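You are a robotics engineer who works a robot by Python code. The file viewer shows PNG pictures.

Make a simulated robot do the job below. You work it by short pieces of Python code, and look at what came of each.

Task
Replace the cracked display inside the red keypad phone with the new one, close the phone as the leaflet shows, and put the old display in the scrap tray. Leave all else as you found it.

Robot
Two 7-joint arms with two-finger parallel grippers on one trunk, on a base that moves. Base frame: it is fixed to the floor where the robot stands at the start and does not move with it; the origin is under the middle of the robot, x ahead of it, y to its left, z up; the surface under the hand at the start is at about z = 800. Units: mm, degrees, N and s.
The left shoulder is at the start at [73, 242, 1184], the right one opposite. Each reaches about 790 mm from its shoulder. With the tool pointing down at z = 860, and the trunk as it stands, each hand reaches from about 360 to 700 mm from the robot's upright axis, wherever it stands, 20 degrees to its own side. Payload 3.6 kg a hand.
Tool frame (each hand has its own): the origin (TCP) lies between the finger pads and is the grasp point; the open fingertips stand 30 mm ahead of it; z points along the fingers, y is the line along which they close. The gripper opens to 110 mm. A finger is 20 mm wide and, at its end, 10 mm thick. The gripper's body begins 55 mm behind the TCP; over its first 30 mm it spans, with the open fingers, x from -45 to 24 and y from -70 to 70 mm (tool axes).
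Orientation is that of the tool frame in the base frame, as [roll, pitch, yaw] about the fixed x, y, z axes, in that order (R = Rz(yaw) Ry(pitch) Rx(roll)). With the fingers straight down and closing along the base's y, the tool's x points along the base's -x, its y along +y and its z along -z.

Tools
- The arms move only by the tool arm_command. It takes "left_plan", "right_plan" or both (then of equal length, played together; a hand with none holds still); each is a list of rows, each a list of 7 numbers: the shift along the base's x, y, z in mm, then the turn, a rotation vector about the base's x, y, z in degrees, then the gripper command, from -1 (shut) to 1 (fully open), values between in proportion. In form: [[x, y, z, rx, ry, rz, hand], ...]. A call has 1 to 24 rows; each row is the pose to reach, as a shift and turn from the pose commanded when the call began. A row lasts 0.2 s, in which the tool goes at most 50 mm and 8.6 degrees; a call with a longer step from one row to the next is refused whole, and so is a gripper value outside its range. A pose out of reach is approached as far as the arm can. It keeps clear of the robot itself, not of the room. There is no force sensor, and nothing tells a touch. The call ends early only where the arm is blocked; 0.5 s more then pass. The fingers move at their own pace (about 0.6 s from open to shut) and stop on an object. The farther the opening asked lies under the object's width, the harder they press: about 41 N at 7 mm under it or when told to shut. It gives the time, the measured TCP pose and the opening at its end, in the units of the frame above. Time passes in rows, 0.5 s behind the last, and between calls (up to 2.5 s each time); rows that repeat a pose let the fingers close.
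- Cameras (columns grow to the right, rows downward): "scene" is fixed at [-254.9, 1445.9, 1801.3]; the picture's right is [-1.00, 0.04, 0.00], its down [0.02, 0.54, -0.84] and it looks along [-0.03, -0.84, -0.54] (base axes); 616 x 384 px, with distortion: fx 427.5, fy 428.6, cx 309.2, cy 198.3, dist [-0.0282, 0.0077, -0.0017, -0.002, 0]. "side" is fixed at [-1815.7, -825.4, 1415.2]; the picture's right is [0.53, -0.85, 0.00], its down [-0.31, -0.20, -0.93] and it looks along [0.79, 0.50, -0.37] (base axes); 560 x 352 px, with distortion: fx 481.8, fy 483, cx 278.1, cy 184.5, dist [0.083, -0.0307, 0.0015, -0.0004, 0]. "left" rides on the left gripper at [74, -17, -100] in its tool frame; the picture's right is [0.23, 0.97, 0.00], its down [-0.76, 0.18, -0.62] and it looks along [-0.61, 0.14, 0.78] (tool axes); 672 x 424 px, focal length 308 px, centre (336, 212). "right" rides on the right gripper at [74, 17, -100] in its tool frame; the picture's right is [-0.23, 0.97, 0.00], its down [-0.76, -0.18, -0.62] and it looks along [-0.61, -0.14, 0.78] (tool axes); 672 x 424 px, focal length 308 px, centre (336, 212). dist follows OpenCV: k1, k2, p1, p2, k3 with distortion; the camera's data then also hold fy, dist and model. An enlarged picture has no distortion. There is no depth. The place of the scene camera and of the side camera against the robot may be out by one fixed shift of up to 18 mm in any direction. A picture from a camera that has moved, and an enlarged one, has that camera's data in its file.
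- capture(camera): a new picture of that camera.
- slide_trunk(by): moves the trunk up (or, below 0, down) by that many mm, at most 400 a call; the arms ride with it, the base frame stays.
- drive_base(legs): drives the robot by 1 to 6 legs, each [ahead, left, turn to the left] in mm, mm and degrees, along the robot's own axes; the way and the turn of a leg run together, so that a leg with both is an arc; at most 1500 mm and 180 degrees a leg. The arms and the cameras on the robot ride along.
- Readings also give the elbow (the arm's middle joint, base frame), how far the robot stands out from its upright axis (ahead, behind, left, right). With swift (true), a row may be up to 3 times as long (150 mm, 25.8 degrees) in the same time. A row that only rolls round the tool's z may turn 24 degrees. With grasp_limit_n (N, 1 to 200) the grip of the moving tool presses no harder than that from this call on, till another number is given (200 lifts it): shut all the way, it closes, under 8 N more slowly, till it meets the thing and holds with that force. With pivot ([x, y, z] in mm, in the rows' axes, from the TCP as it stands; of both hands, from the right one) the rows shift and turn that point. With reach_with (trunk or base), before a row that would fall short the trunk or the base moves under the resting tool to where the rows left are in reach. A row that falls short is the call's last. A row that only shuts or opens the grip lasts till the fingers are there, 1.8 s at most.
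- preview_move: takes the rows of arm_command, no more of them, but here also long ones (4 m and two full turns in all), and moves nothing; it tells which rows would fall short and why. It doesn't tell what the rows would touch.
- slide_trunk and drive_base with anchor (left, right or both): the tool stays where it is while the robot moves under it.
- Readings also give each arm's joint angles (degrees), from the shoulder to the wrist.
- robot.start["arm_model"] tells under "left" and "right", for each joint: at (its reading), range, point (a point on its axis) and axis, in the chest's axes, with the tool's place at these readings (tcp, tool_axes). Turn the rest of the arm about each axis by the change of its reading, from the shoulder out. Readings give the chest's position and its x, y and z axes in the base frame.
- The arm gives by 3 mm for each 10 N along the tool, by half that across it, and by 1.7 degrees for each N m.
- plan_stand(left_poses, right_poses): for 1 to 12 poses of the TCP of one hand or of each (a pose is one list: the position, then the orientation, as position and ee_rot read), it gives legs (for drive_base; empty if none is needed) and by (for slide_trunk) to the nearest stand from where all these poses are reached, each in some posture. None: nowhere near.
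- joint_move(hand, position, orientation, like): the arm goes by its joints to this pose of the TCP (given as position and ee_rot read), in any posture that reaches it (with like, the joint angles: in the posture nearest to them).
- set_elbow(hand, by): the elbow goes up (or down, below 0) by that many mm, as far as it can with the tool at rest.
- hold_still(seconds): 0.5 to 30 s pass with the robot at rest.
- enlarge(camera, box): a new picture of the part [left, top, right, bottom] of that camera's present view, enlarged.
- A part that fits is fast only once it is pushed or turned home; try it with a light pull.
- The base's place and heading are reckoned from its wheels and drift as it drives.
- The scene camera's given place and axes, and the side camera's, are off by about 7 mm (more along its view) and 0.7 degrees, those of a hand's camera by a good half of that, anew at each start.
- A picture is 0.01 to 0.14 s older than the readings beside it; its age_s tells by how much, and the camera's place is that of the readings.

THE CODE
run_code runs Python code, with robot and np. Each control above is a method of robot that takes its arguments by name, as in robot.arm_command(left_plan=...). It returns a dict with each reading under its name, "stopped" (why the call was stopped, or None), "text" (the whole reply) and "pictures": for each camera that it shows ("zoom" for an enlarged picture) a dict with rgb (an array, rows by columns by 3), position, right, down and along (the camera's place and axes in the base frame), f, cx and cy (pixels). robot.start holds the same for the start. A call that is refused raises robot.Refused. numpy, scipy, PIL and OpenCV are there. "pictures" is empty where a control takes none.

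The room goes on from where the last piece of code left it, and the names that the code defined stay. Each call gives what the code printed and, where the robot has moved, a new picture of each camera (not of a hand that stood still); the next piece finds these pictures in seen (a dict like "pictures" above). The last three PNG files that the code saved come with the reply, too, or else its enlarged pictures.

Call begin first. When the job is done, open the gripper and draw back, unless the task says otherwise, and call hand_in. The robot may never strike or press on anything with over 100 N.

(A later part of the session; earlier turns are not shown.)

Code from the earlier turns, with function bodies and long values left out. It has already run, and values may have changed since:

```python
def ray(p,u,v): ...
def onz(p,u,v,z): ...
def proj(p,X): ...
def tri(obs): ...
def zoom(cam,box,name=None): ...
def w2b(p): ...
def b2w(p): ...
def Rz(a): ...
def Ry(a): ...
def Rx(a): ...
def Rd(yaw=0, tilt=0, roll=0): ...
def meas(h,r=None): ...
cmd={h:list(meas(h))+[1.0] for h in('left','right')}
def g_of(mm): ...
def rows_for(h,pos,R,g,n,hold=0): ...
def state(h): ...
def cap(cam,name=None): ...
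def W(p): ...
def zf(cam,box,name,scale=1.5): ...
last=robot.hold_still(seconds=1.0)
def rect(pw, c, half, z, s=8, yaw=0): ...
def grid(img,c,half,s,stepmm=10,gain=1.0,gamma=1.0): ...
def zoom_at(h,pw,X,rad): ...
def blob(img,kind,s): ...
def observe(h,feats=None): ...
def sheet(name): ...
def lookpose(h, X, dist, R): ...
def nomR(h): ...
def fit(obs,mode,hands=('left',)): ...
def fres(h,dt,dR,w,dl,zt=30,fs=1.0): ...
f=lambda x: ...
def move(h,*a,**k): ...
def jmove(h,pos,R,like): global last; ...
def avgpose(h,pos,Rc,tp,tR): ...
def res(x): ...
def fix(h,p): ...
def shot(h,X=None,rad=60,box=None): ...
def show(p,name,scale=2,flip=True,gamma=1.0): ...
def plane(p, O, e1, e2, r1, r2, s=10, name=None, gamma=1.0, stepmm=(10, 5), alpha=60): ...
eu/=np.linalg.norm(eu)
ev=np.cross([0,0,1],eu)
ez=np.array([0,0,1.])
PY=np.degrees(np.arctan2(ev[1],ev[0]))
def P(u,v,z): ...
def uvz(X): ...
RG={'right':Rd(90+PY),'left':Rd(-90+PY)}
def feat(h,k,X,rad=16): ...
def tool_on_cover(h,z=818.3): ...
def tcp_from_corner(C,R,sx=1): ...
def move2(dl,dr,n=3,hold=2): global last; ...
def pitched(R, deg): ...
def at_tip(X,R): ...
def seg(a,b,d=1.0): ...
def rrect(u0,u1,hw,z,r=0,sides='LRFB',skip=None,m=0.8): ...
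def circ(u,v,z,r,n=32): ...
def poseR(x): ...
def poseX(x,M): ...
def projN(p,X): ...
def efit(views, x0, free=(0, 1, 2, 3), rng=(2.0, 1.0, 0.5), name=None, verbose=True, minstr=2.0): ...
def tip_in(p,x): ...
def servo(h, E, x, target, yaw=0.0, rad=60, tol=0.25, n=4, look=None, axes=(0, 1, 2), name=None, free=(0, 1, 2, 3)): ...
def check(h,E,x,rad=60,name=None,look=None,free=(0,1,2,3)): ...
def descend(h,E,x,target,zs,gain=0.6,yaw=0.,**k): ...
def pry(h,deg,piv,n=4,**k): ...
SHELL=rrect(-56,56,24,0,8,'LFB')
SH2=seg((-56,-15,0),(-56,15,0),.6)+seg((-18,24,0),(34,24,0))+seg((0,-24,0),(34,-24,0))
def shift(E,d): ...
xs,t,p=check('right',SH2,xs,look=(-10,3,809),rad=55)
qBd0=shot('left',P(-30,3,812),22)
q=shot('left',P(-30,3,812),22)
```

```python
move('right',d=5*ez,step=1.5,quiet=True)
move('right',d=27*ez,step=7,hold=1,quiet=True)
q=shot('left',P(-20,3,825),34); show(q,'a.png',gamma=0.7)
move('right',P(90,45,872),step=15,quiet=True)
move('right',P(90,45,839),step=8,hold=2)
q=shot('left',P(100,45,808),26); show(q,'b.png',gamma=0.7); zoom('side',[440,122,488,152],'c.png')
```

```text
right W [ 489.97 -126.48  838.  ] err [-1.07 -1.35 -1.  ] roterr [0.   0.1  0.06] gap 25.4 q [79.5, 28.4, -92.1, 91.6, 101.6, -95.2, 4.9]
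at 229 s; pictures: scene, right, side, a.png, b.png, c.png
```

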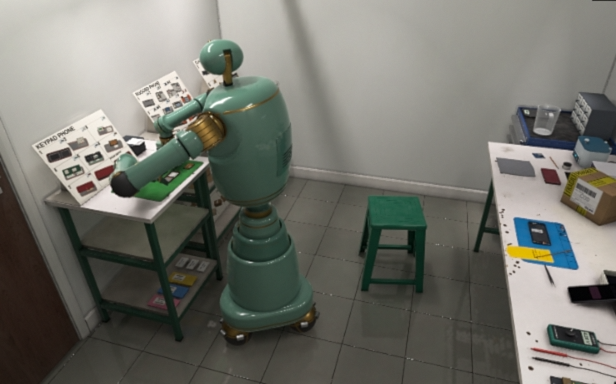

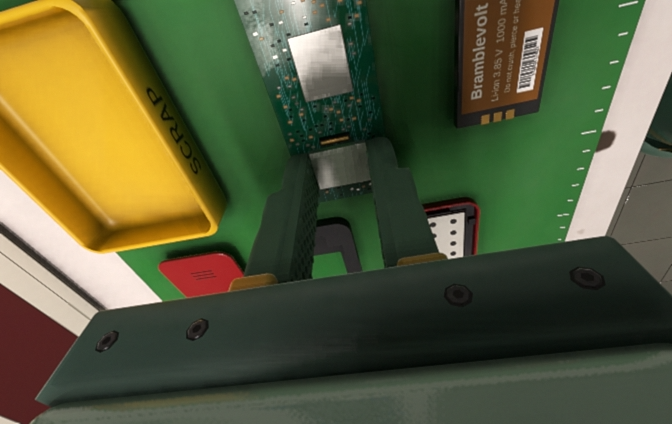

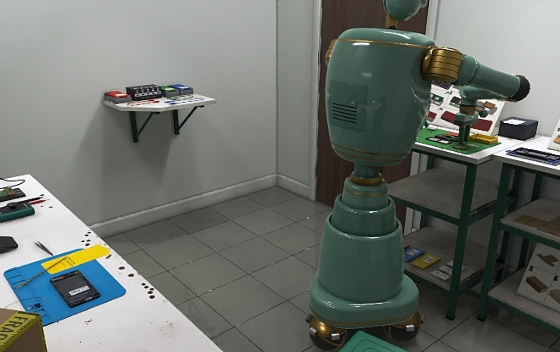

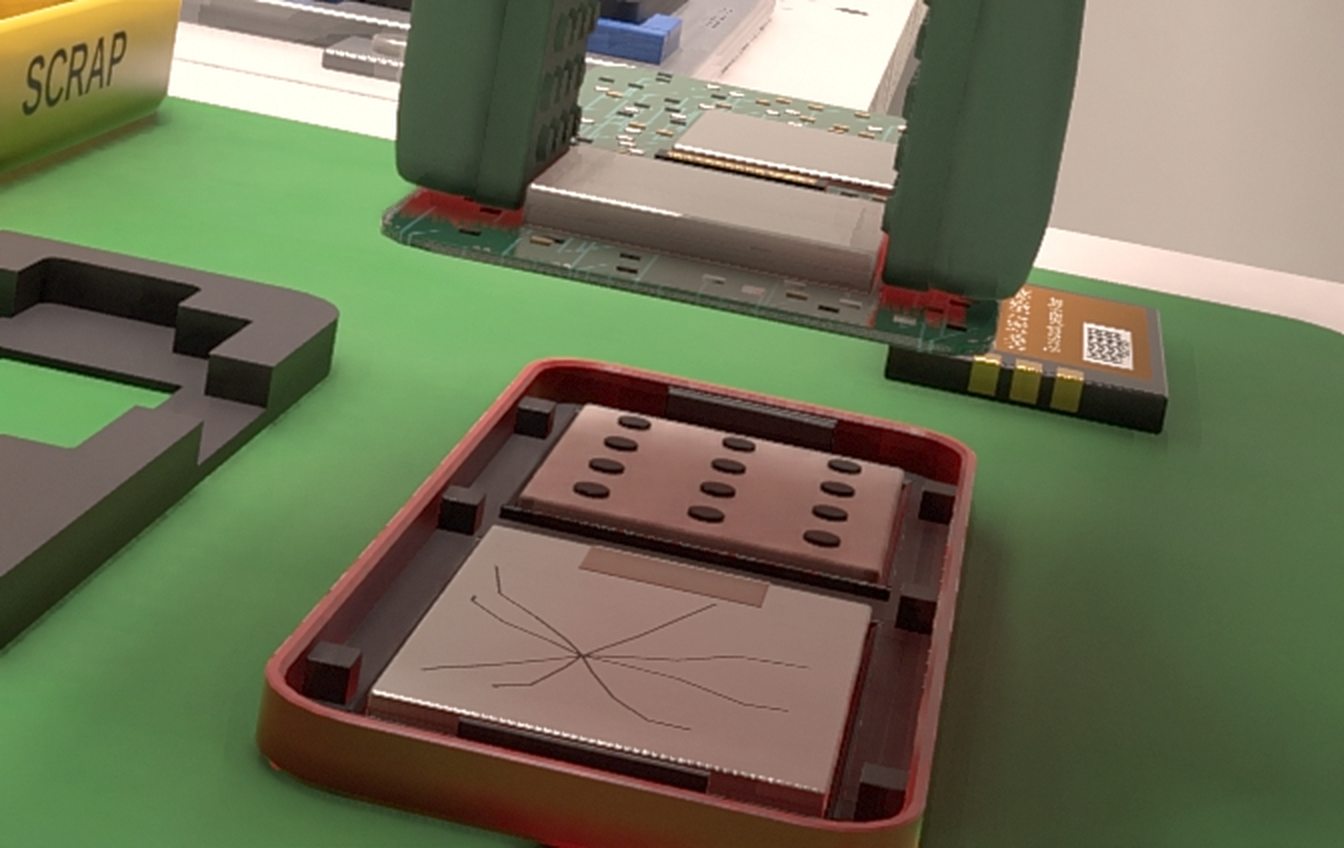

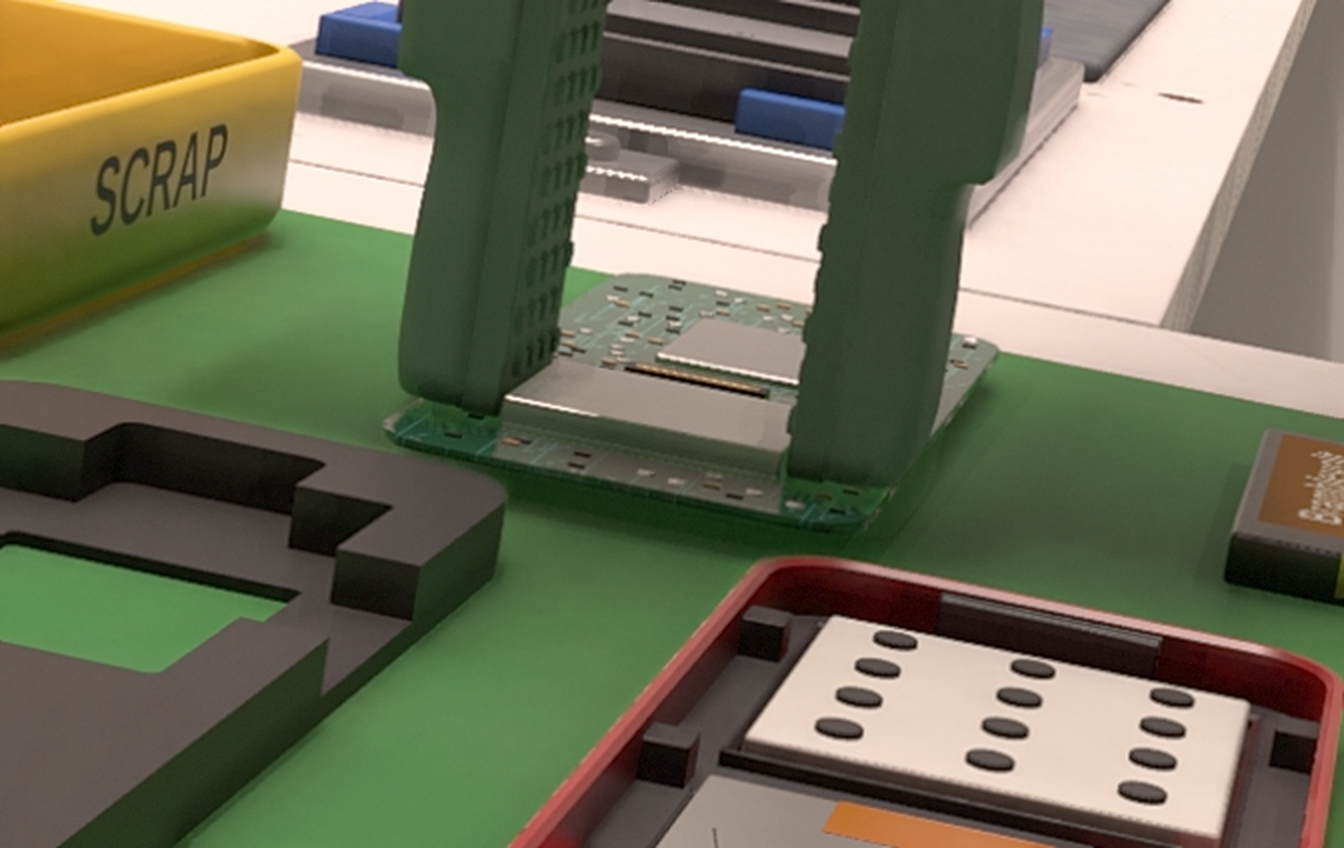

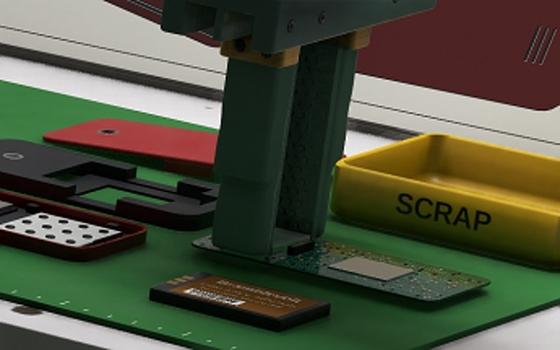

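```python
move('right',d=-3.3*ez,step=1,hold=2)
q=shot('left',P(100,45,808),26); show(q,'c.png',gamma=0.7)
move('right',gap=36,hold=4,quiet=True)
BOARD_POSE=[cmd['right'][0].copy(),cmd['right'][1].copy()]
move('right',d=40*ez,step=10,quiet=True)
move('right',P(-14,3,870),RG['right'],gap=90,hold=3)
p=shot('right',P(-8,3,808),58); pD=p
xs=efit([(p,SHELL)],[-0.8,2.8,808.8,0.1],name='a.png')
R_=poseR(xs)
plane(p,P(*xs[:3])-1.5*ez,R_[:,0],R_[:,1],(-62,62),(-32,32),11,'b.png',stepmm=(5,5),gamma=0.6)
```

```text
right W [ 491.36 -126.24  835.1 ] err [ 0.33 -1.11 -0.6 ] roterr [0.   0.1  0.06] gap 25.4 q [79.2, 28.3, -92.1, 91.2, 101.2, -94.9, 4.6]
right W [452.39 -19.56 869.8 ] err [-0.28  0.17 -0.2 ] roterr [0.01 0.2  0.09] gap 90.0 q [84.1, 14.1, -94.9, 92.4, 106.2, -99.1, 21.7]
fit [ -0.55   2.16 809.6    0.41   0.     0.  ] n 221 / 231 inl 221 med 0.026
at 234 s; pictures: scene, right, side, c.png, a.png, b.png
```

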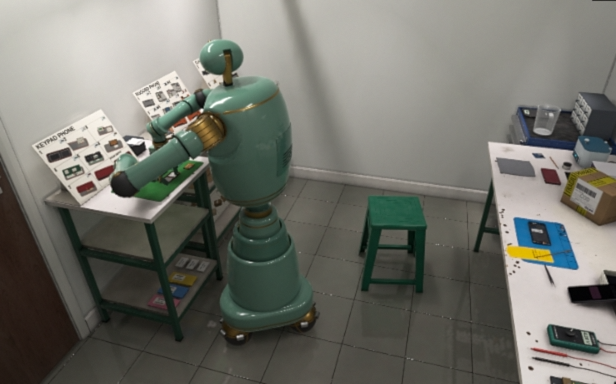

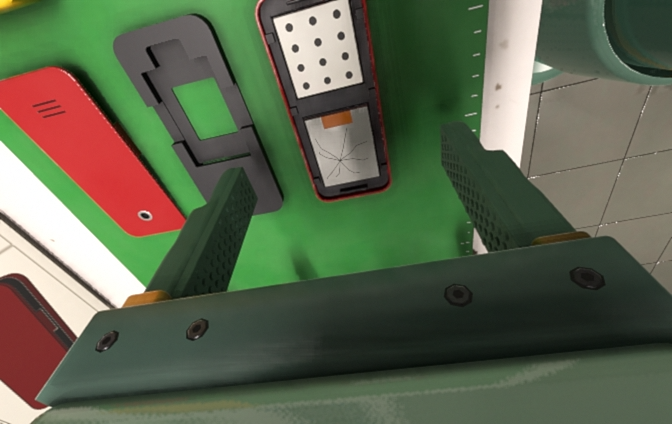

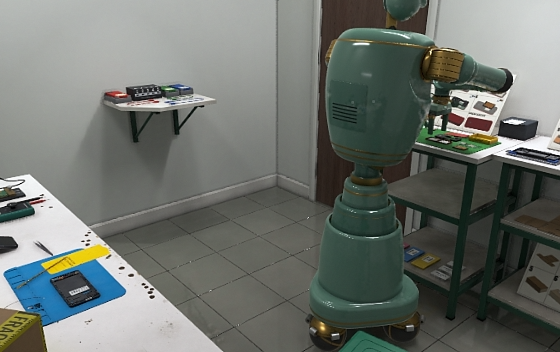

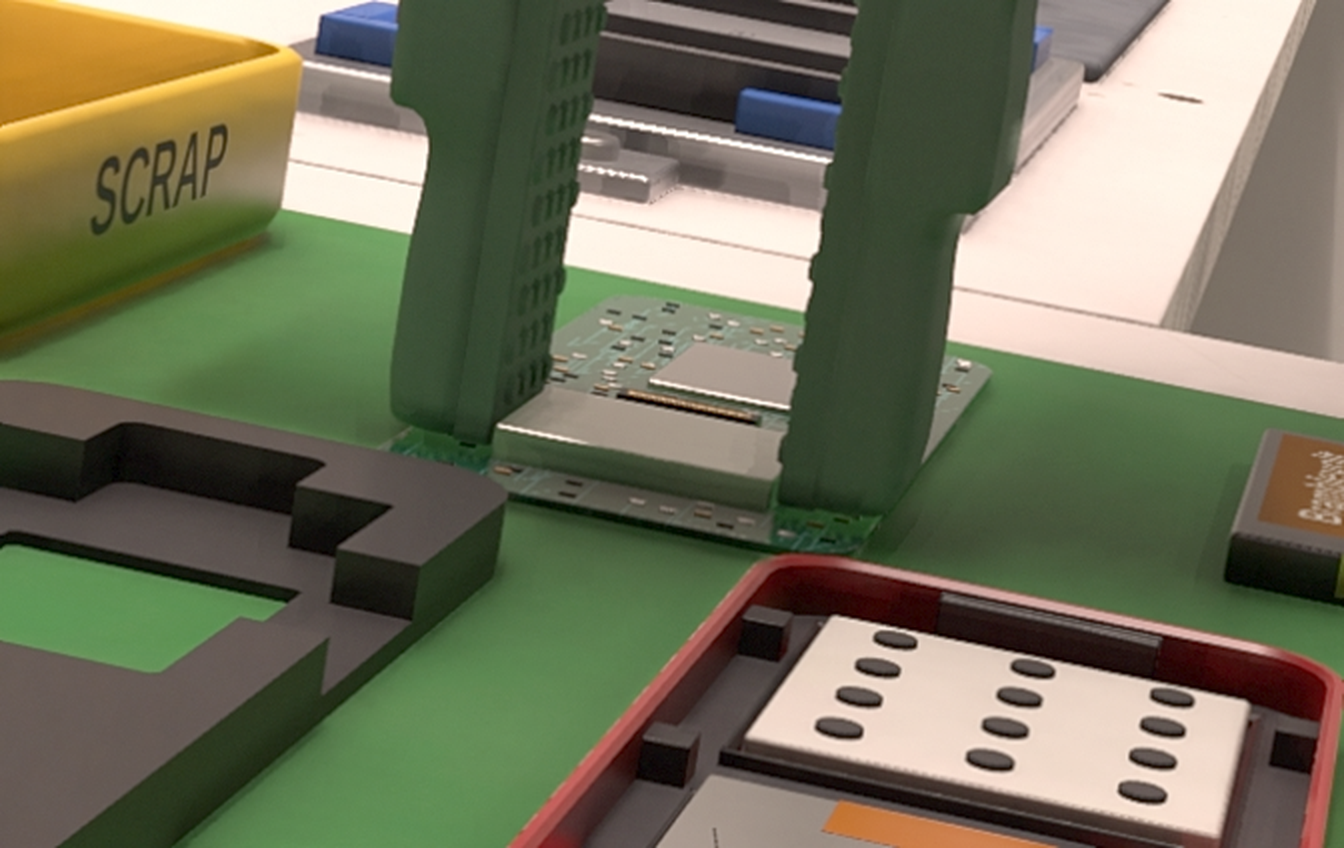

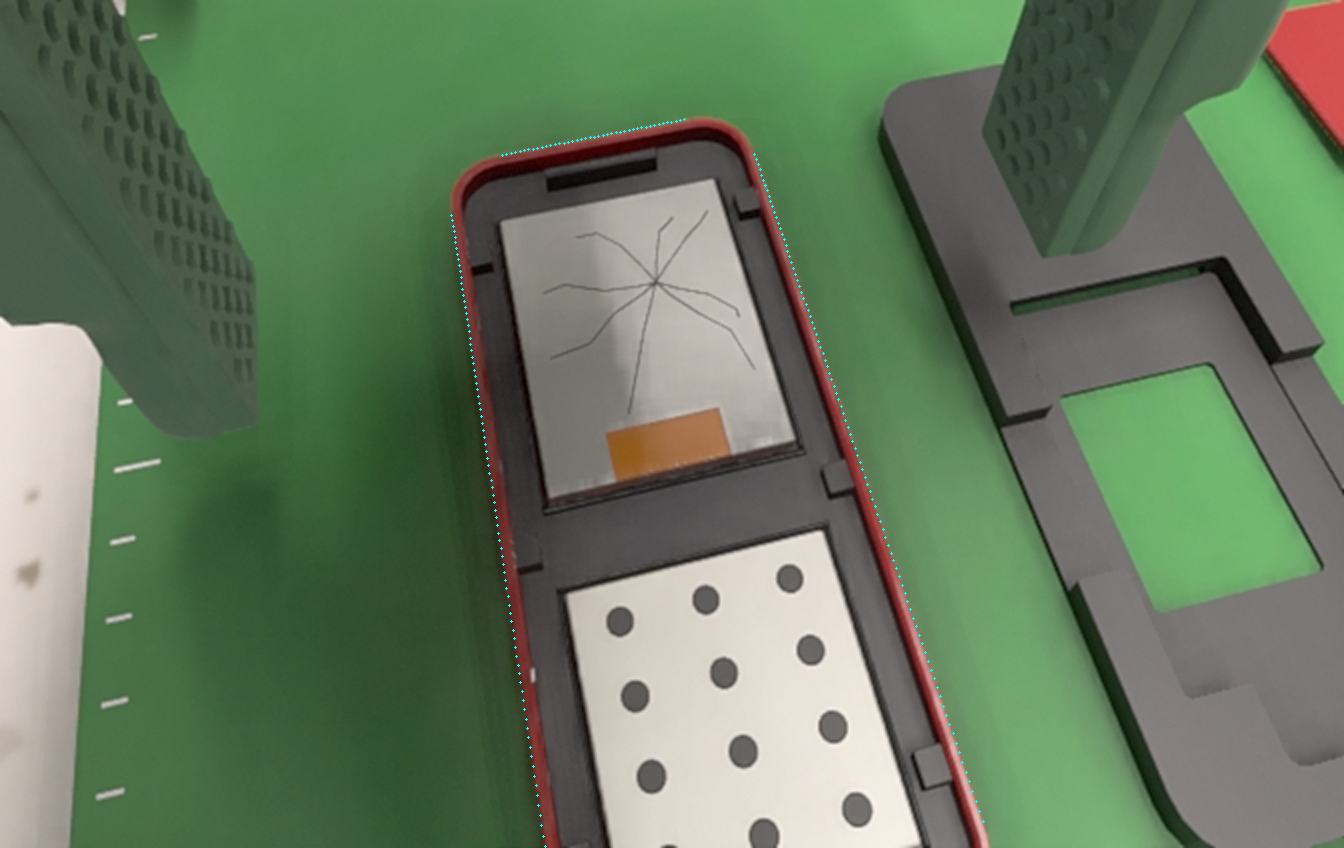

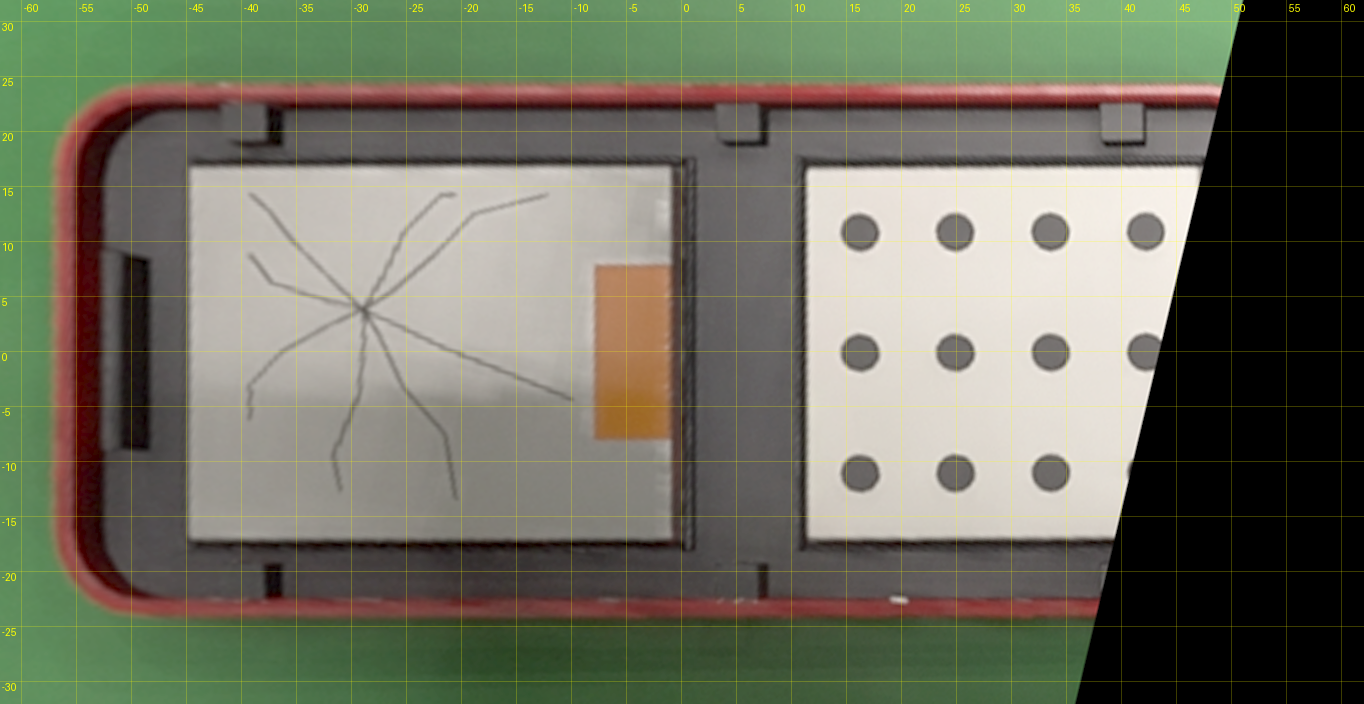

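```python
move('left',P(-150,2,885),Rd(-90+PY,38),step=20,hold=1,quiet=True)
move('right',P(-22,2,885),step=20,quiet=True)
R0=Rd(PY+0.3)
move('right',P(-22,2,885),R0,hold=1,quiet=True)
move('right',P(-20,-25,868),Rd(PY+0.3,22),hold=2,step=10)
p=shot('right',P(-20,2,807),30); pD2=p; show(p,'a.png',gamma=0.6)
p=shot('right',P(0,2,807),14); pD3=p; show(p,'b.png',gamma=0.5)
p=shot('right',P(-45,2,807),14); pD4=p; show(p,'c.png',gamma=0.5)
```

```text
right W [424.96 -12.81 867.5 ] err [ 0.07 -0.04 -0.5 ] roterr [ 0.36 -0.21  0.04] gap 90.0 q [94.5, 10.9, -112.9, 110.8, 81.9, -90.6, 137.8]
at 240 s; pictures: scene, right, left, side, a.png, b.png, c.png
```

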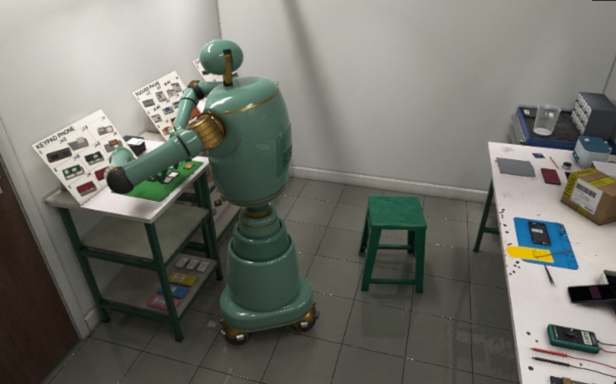

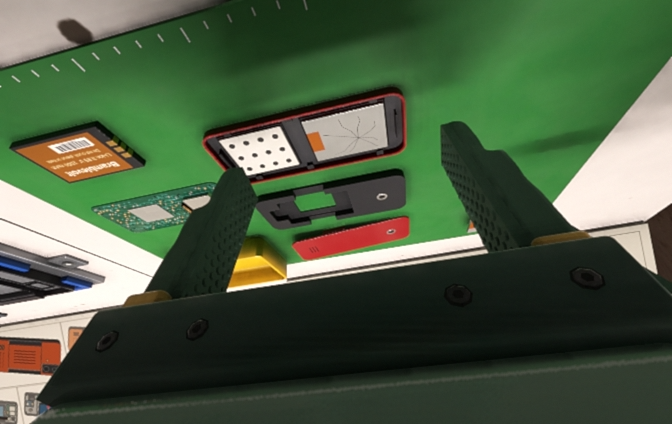

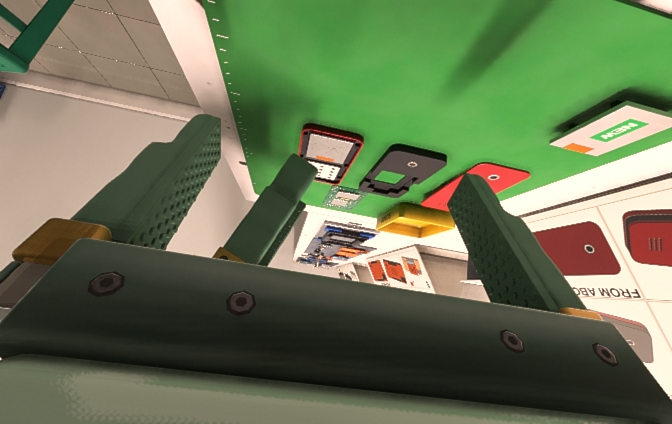

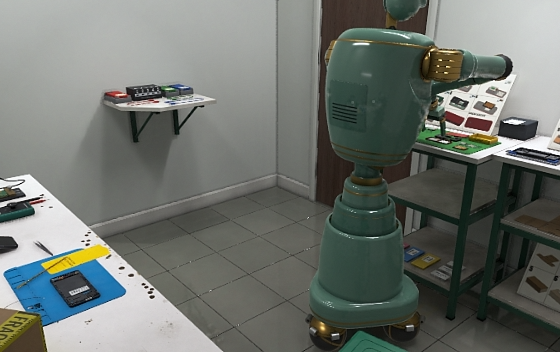

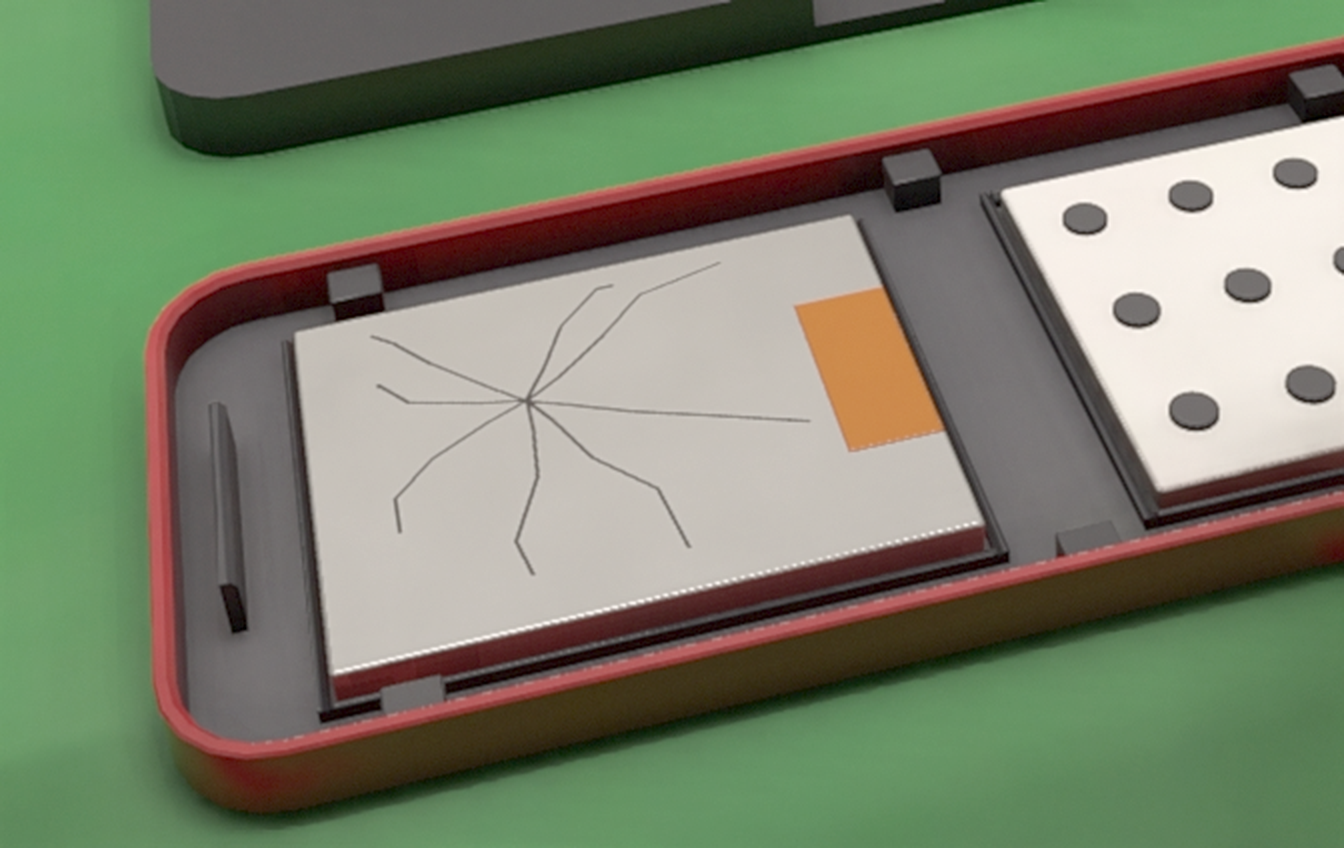

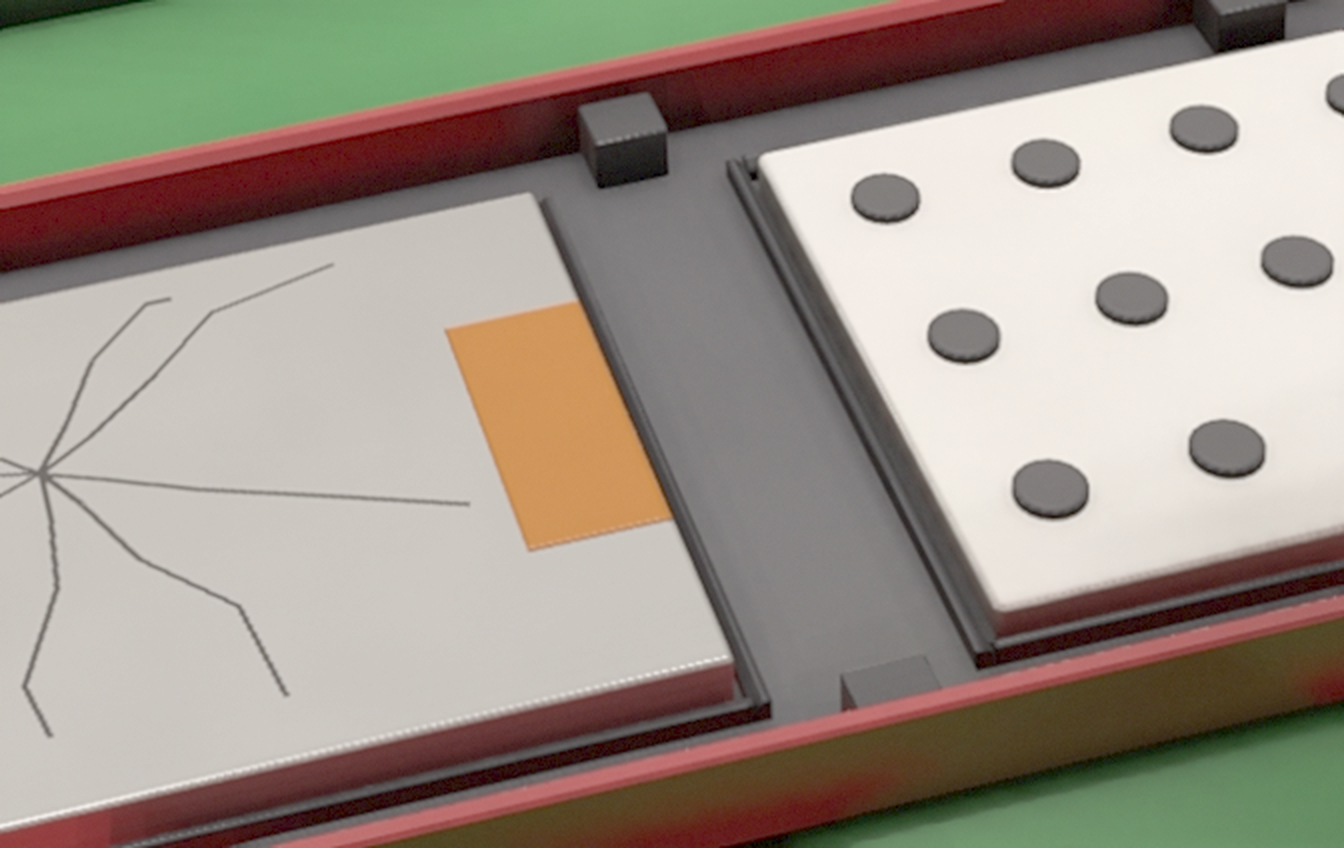

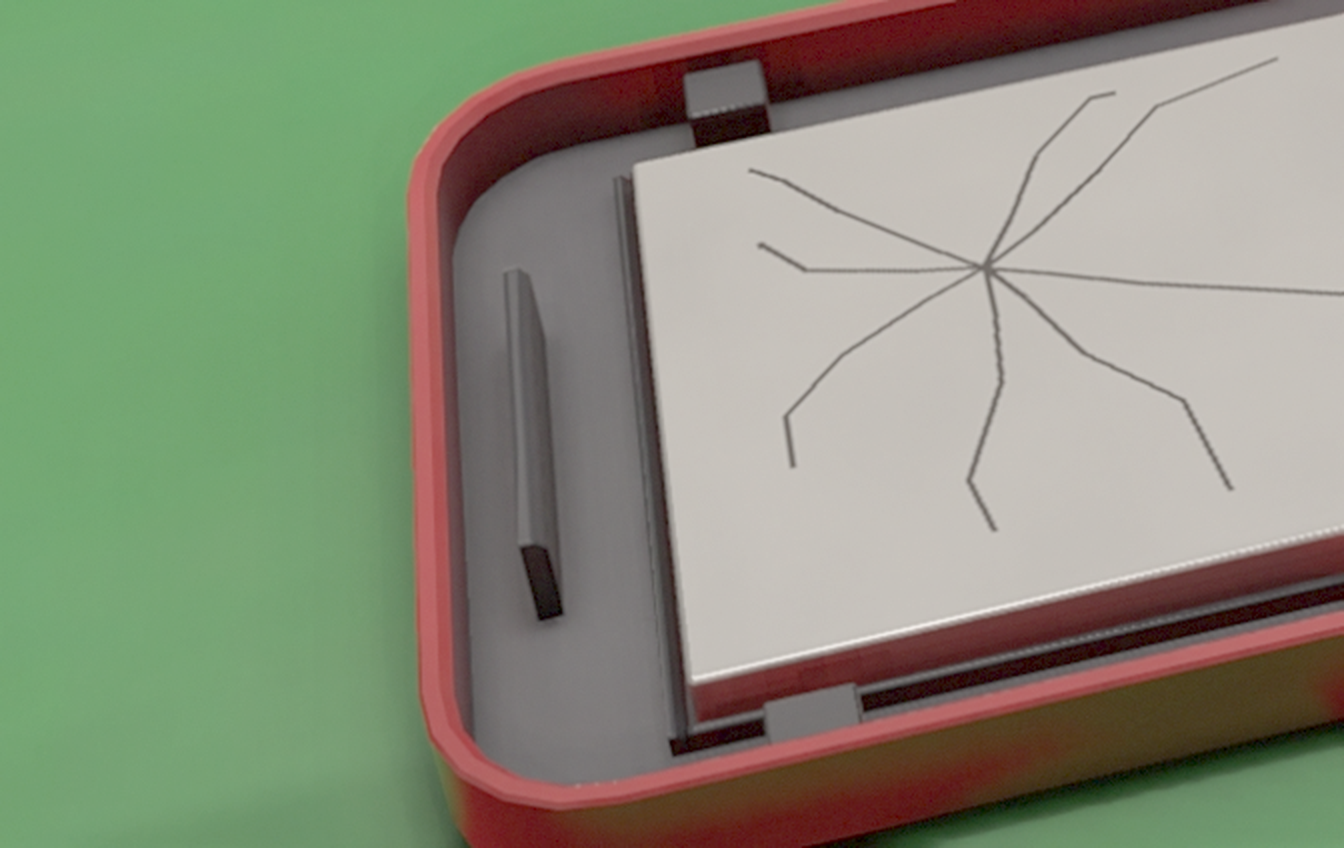

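```python
DISP=rrect(-22,22,17,0,0,'LRFB')
RIM=seg((-46,24,0),(5,24,0))+seg((-56,-14,0),(-56,14,0),.6)+seg((-46,-22.4,0),(5,-22.4,0))
x1=efit([(pD2,RIM)],[-0.8,2.2,809,0.3],name='c.png'); d1=efit([(pD2,DISP)],[-23.3,2.2,807.3,0.3])
d0=efit([(pD,DISP)],[-23.3,2.2,807.8,0.3]); print(xs)
R_=poseR(d1); O=P(*d1[:3])
plane(pD2,O-17*R_[:,1],R_[:,0],ez,(-32,42),(-9,5),18,'a.png',stepmm=(2,1),gamma=0.5,alpha=40)
plane(pD2,O+22.4*R_[:,1],R_[:,0],ez,(-32,42),(-7,7),18,'b.png',stepmm=(2,1),gamma=0.5,alpha=40)
```

```text
fit [ -0.16   1.96 809.73   0.24   0.     0.  ] n 148 / 148 inl 148 med 0.023
fit [-23.46   3.51 806.51   0.41   0.     0.  ] n 176 / 176 inl 176 med 0.024
fit [-23.81   1.94 807.35   0.39   0.     0.  ] n 176 / 176 inl 176 med 0.03
[ -0.55   2.16 809.6    0.41   0.     0.  ]
at 240 s; pictures: c.png, a.png, b.png
```

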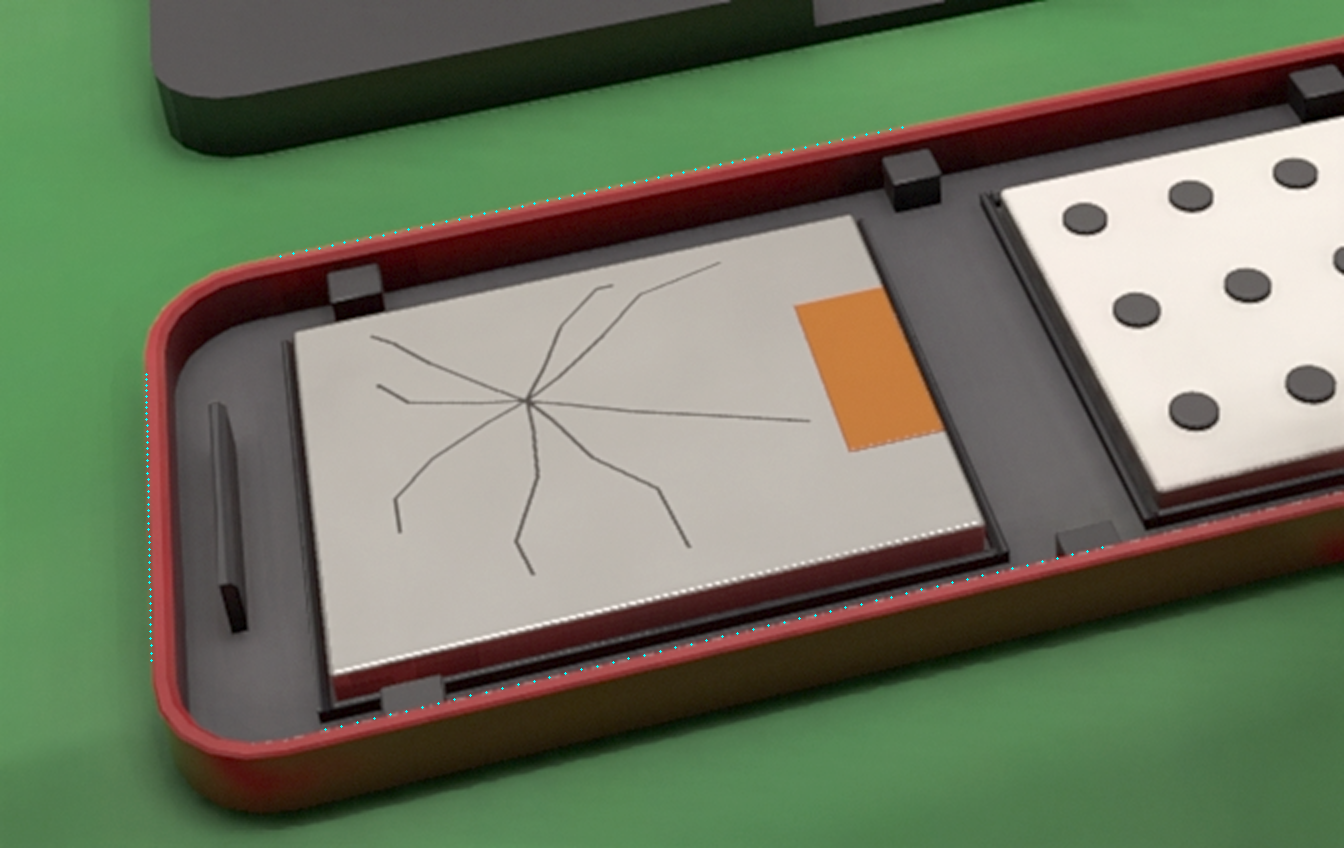

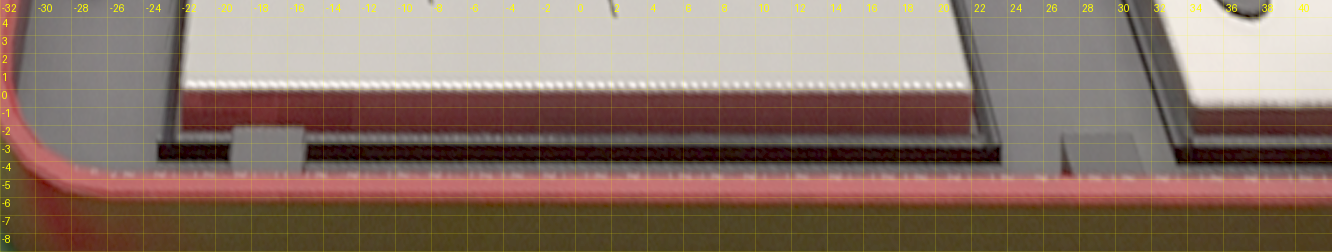

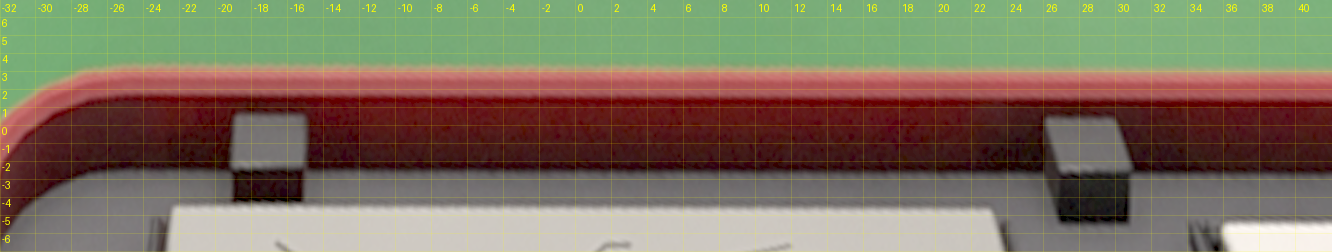

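```python
move('right',P(20,0,905),Rd(PY+0.3,0),step=15,quiet=True)
move('right',P(70,2,905),Rd(90+PY+0.3,0),step=15,quiet=True)
RR=Rd(90+PY+0.3,45)
move('right',P(105,2,870),RR,step=15,gap=90,hold=1)
print(b2w(last['right_elbow']))
move('left',P(-110,2,905),Rd(-90+PY,0),step=15,quiet=True)
RL0=Rd(PY+0.3)
move('left',P(-70,2,900),RL0,step=15,gap=63,quiet=True)
move('left',P(-32,2.3,852),RL0,step=12,hold=3)
q=shot('left',P(-22,2,807),34)
dl=efit([(q,DISP)],[-23.5,2.3,807.1,0.35],name='a.png'); print(tip_in(q,dl), last['left_finger_gap'])
p=shot('right',P(-10,2,812),30); show(p,'b.png',gamma=0.6)
```

```text
right W [ 447.62 -139.51  869.2 ] err [ 0.08 -0.88 -0.8 ] roterr [ 0.1  -0.07  0.12] gap 90.0 q [59.1, 52.3, -72.4, 104.7, 114.2, -57.9, -38.1]
[ 243.04 -472.94 1057.  ]
left W [451.32  -1.4  851.7 ] err [-1.26  0.32 -0.3 ] roterr [ 0.01  0.2  -0.01] gap 63.0 q [97.6, 7.7, -115.1, 89.5, 110.8, -76.4, 102.4]
fit [-23.91   2.88 806.95   0.48   0.     0.  ] n 176 / 176 inl 176 med 0.031
[-7.96 -0.87 14.96 89.89 -0.02 -0.05] 63.0
at 253 s; pictures: scene, right, left, side, a.png, b.png
```

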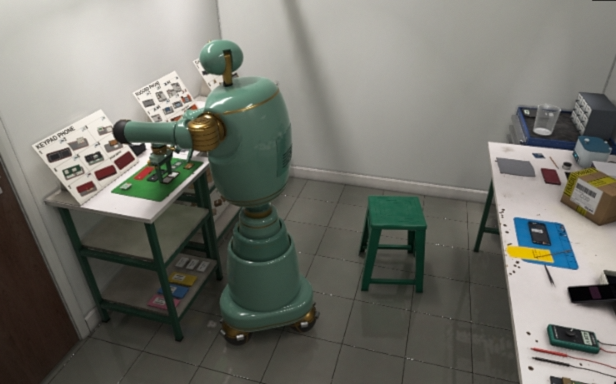

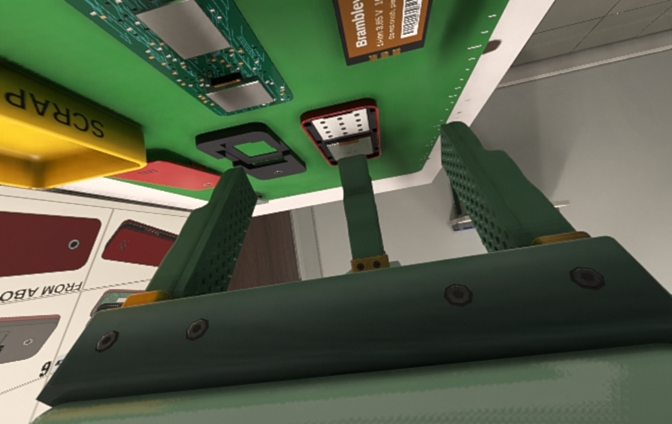

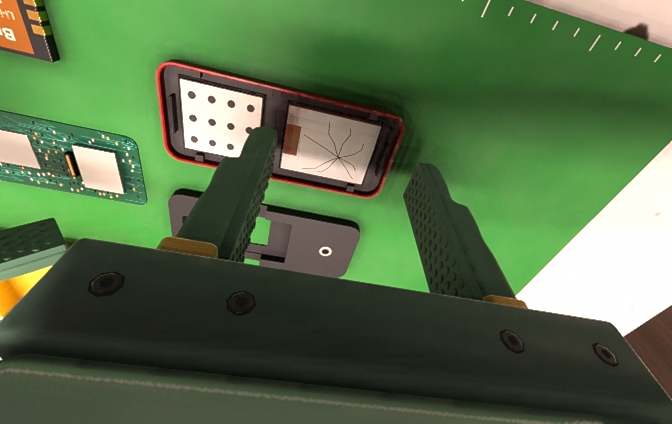

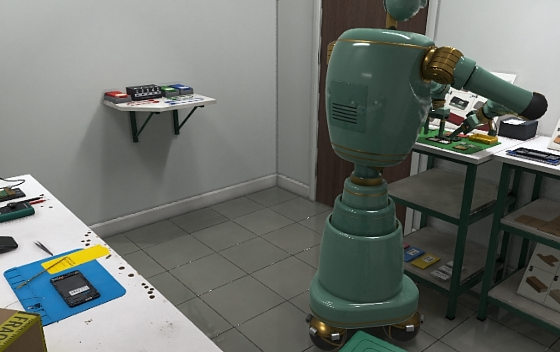

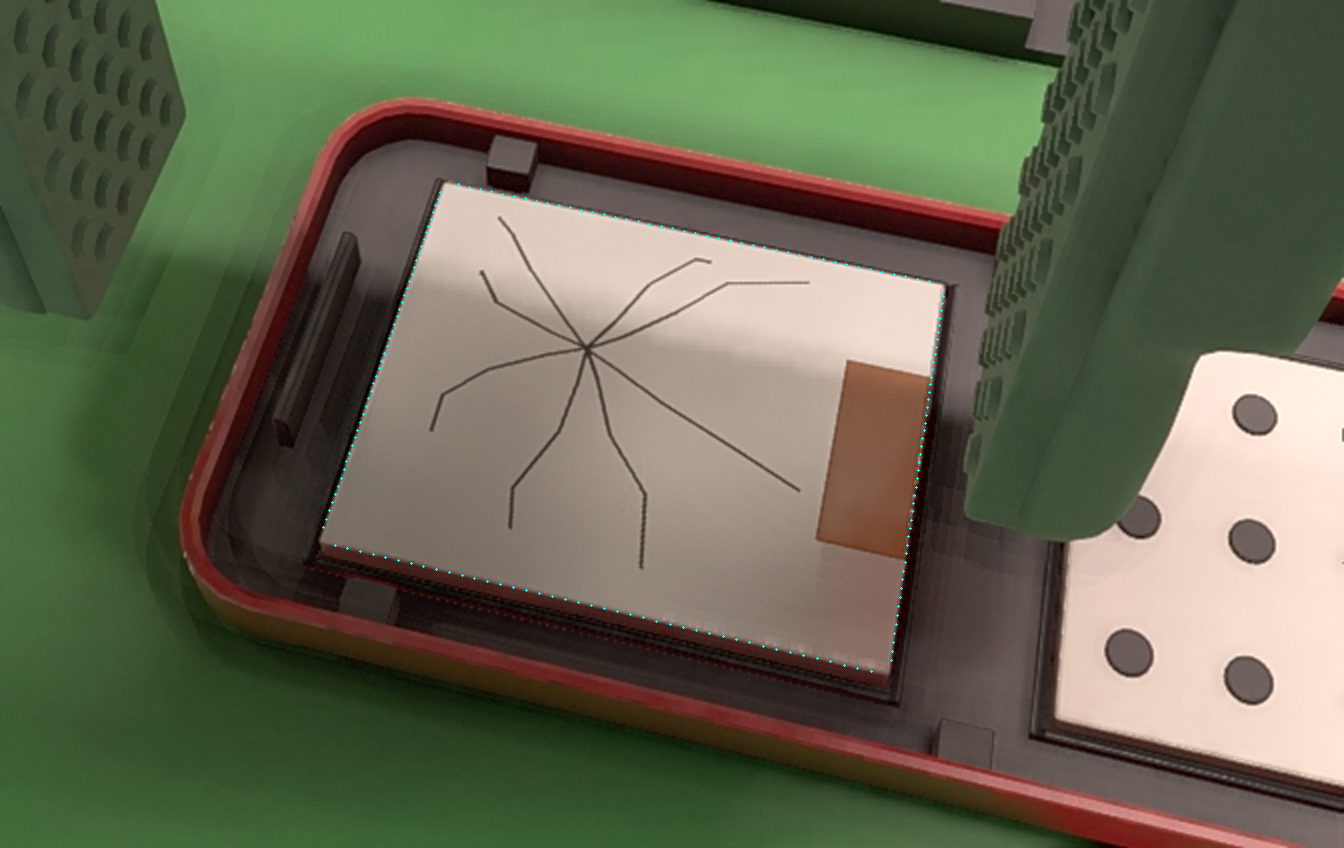

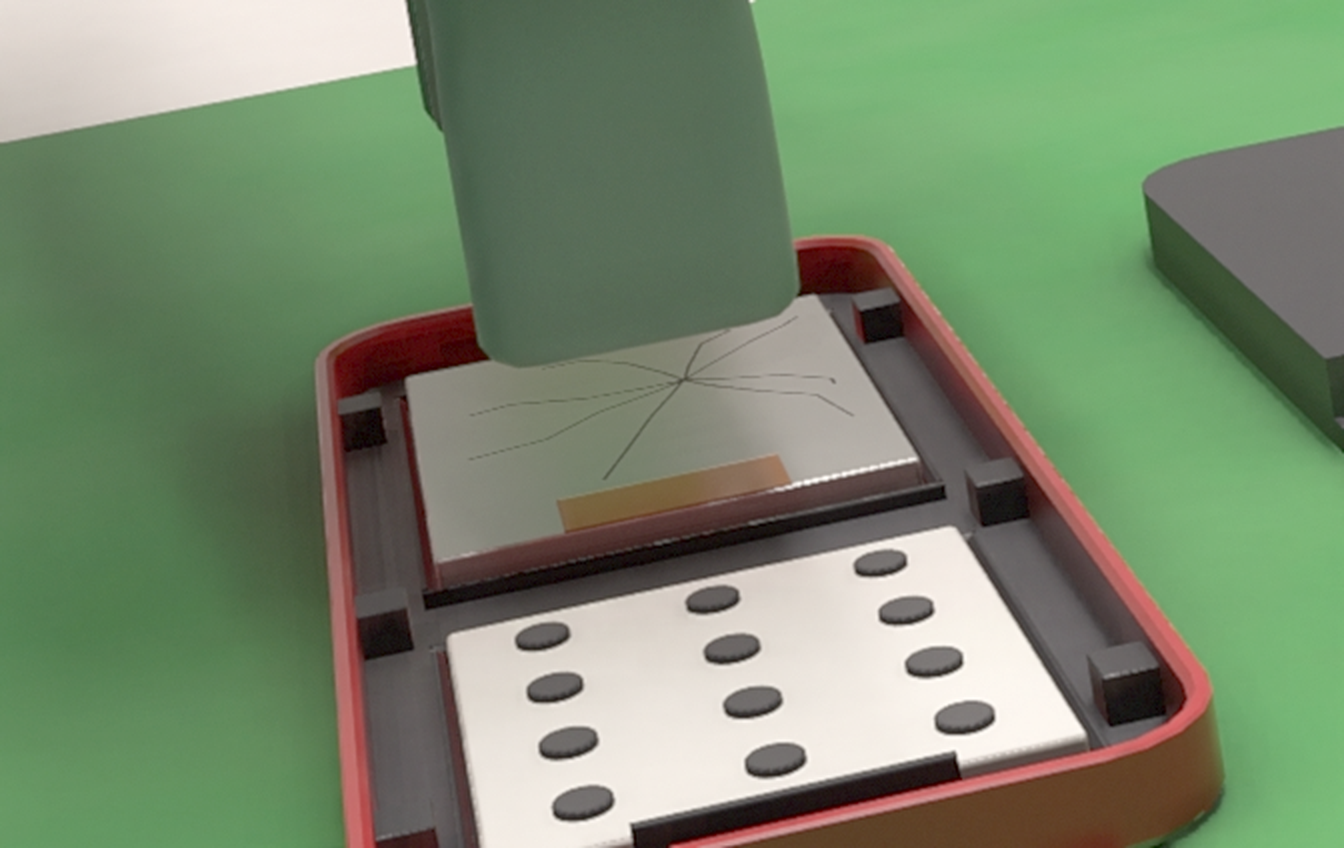

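```python
_tip_in=tip_in
def tip_in(p,x):
    t=_tip_in(p,x); t[3]=(t[3]+45)%90-45; return t
move('left',gap=57.3,d=2.4*eu+0.8*ev-8*ez,hold=3,step=3)
DISP2=rrect(-22,22,17,0,0,'LFB')+seg((22,-16,0),(22,-11,0),.3)+seg((15,-7.5,0.05),(15,7.5,0.05),.6)
dl,t,q=descend('left',DISP2,dl,(-5.55,0),[3.5,2.2],rad=34,name='a.png')
print(last['left_finger_gap'])
p=shot('right',P(-5,2,810),22); show(p,'b.png',gamma=0.6)
```

```text
left W [453.13  -4.7  842.9 ] err [-0.17 -0.56 -1.1 ] roterr [ 0.01  0.3  -0.01] gap 58.0 q [96.4, 6.9, -115.2, 87.9, 110.3, -76.1, 101.8]
  part [-23.45   2.9  806.38   0.51   0.     0.  ] tip [-5.1   0.07  6.59 -0.16 -0.03 -0.22]
  part [-23.55   2.1  807.13   0.46   0.     0.  ] tip [-5.81  0.68  4.18 -0.15 -0.02 -0.26]
  part [-23.13   2.91 806.57   0.46   0.     0.  ] tip [-4.91 -0.43  1.53 -0.16 -0.01 -0.27]
58.0
at 256 s; pictures: scene, left, side, a.png, b.png
```

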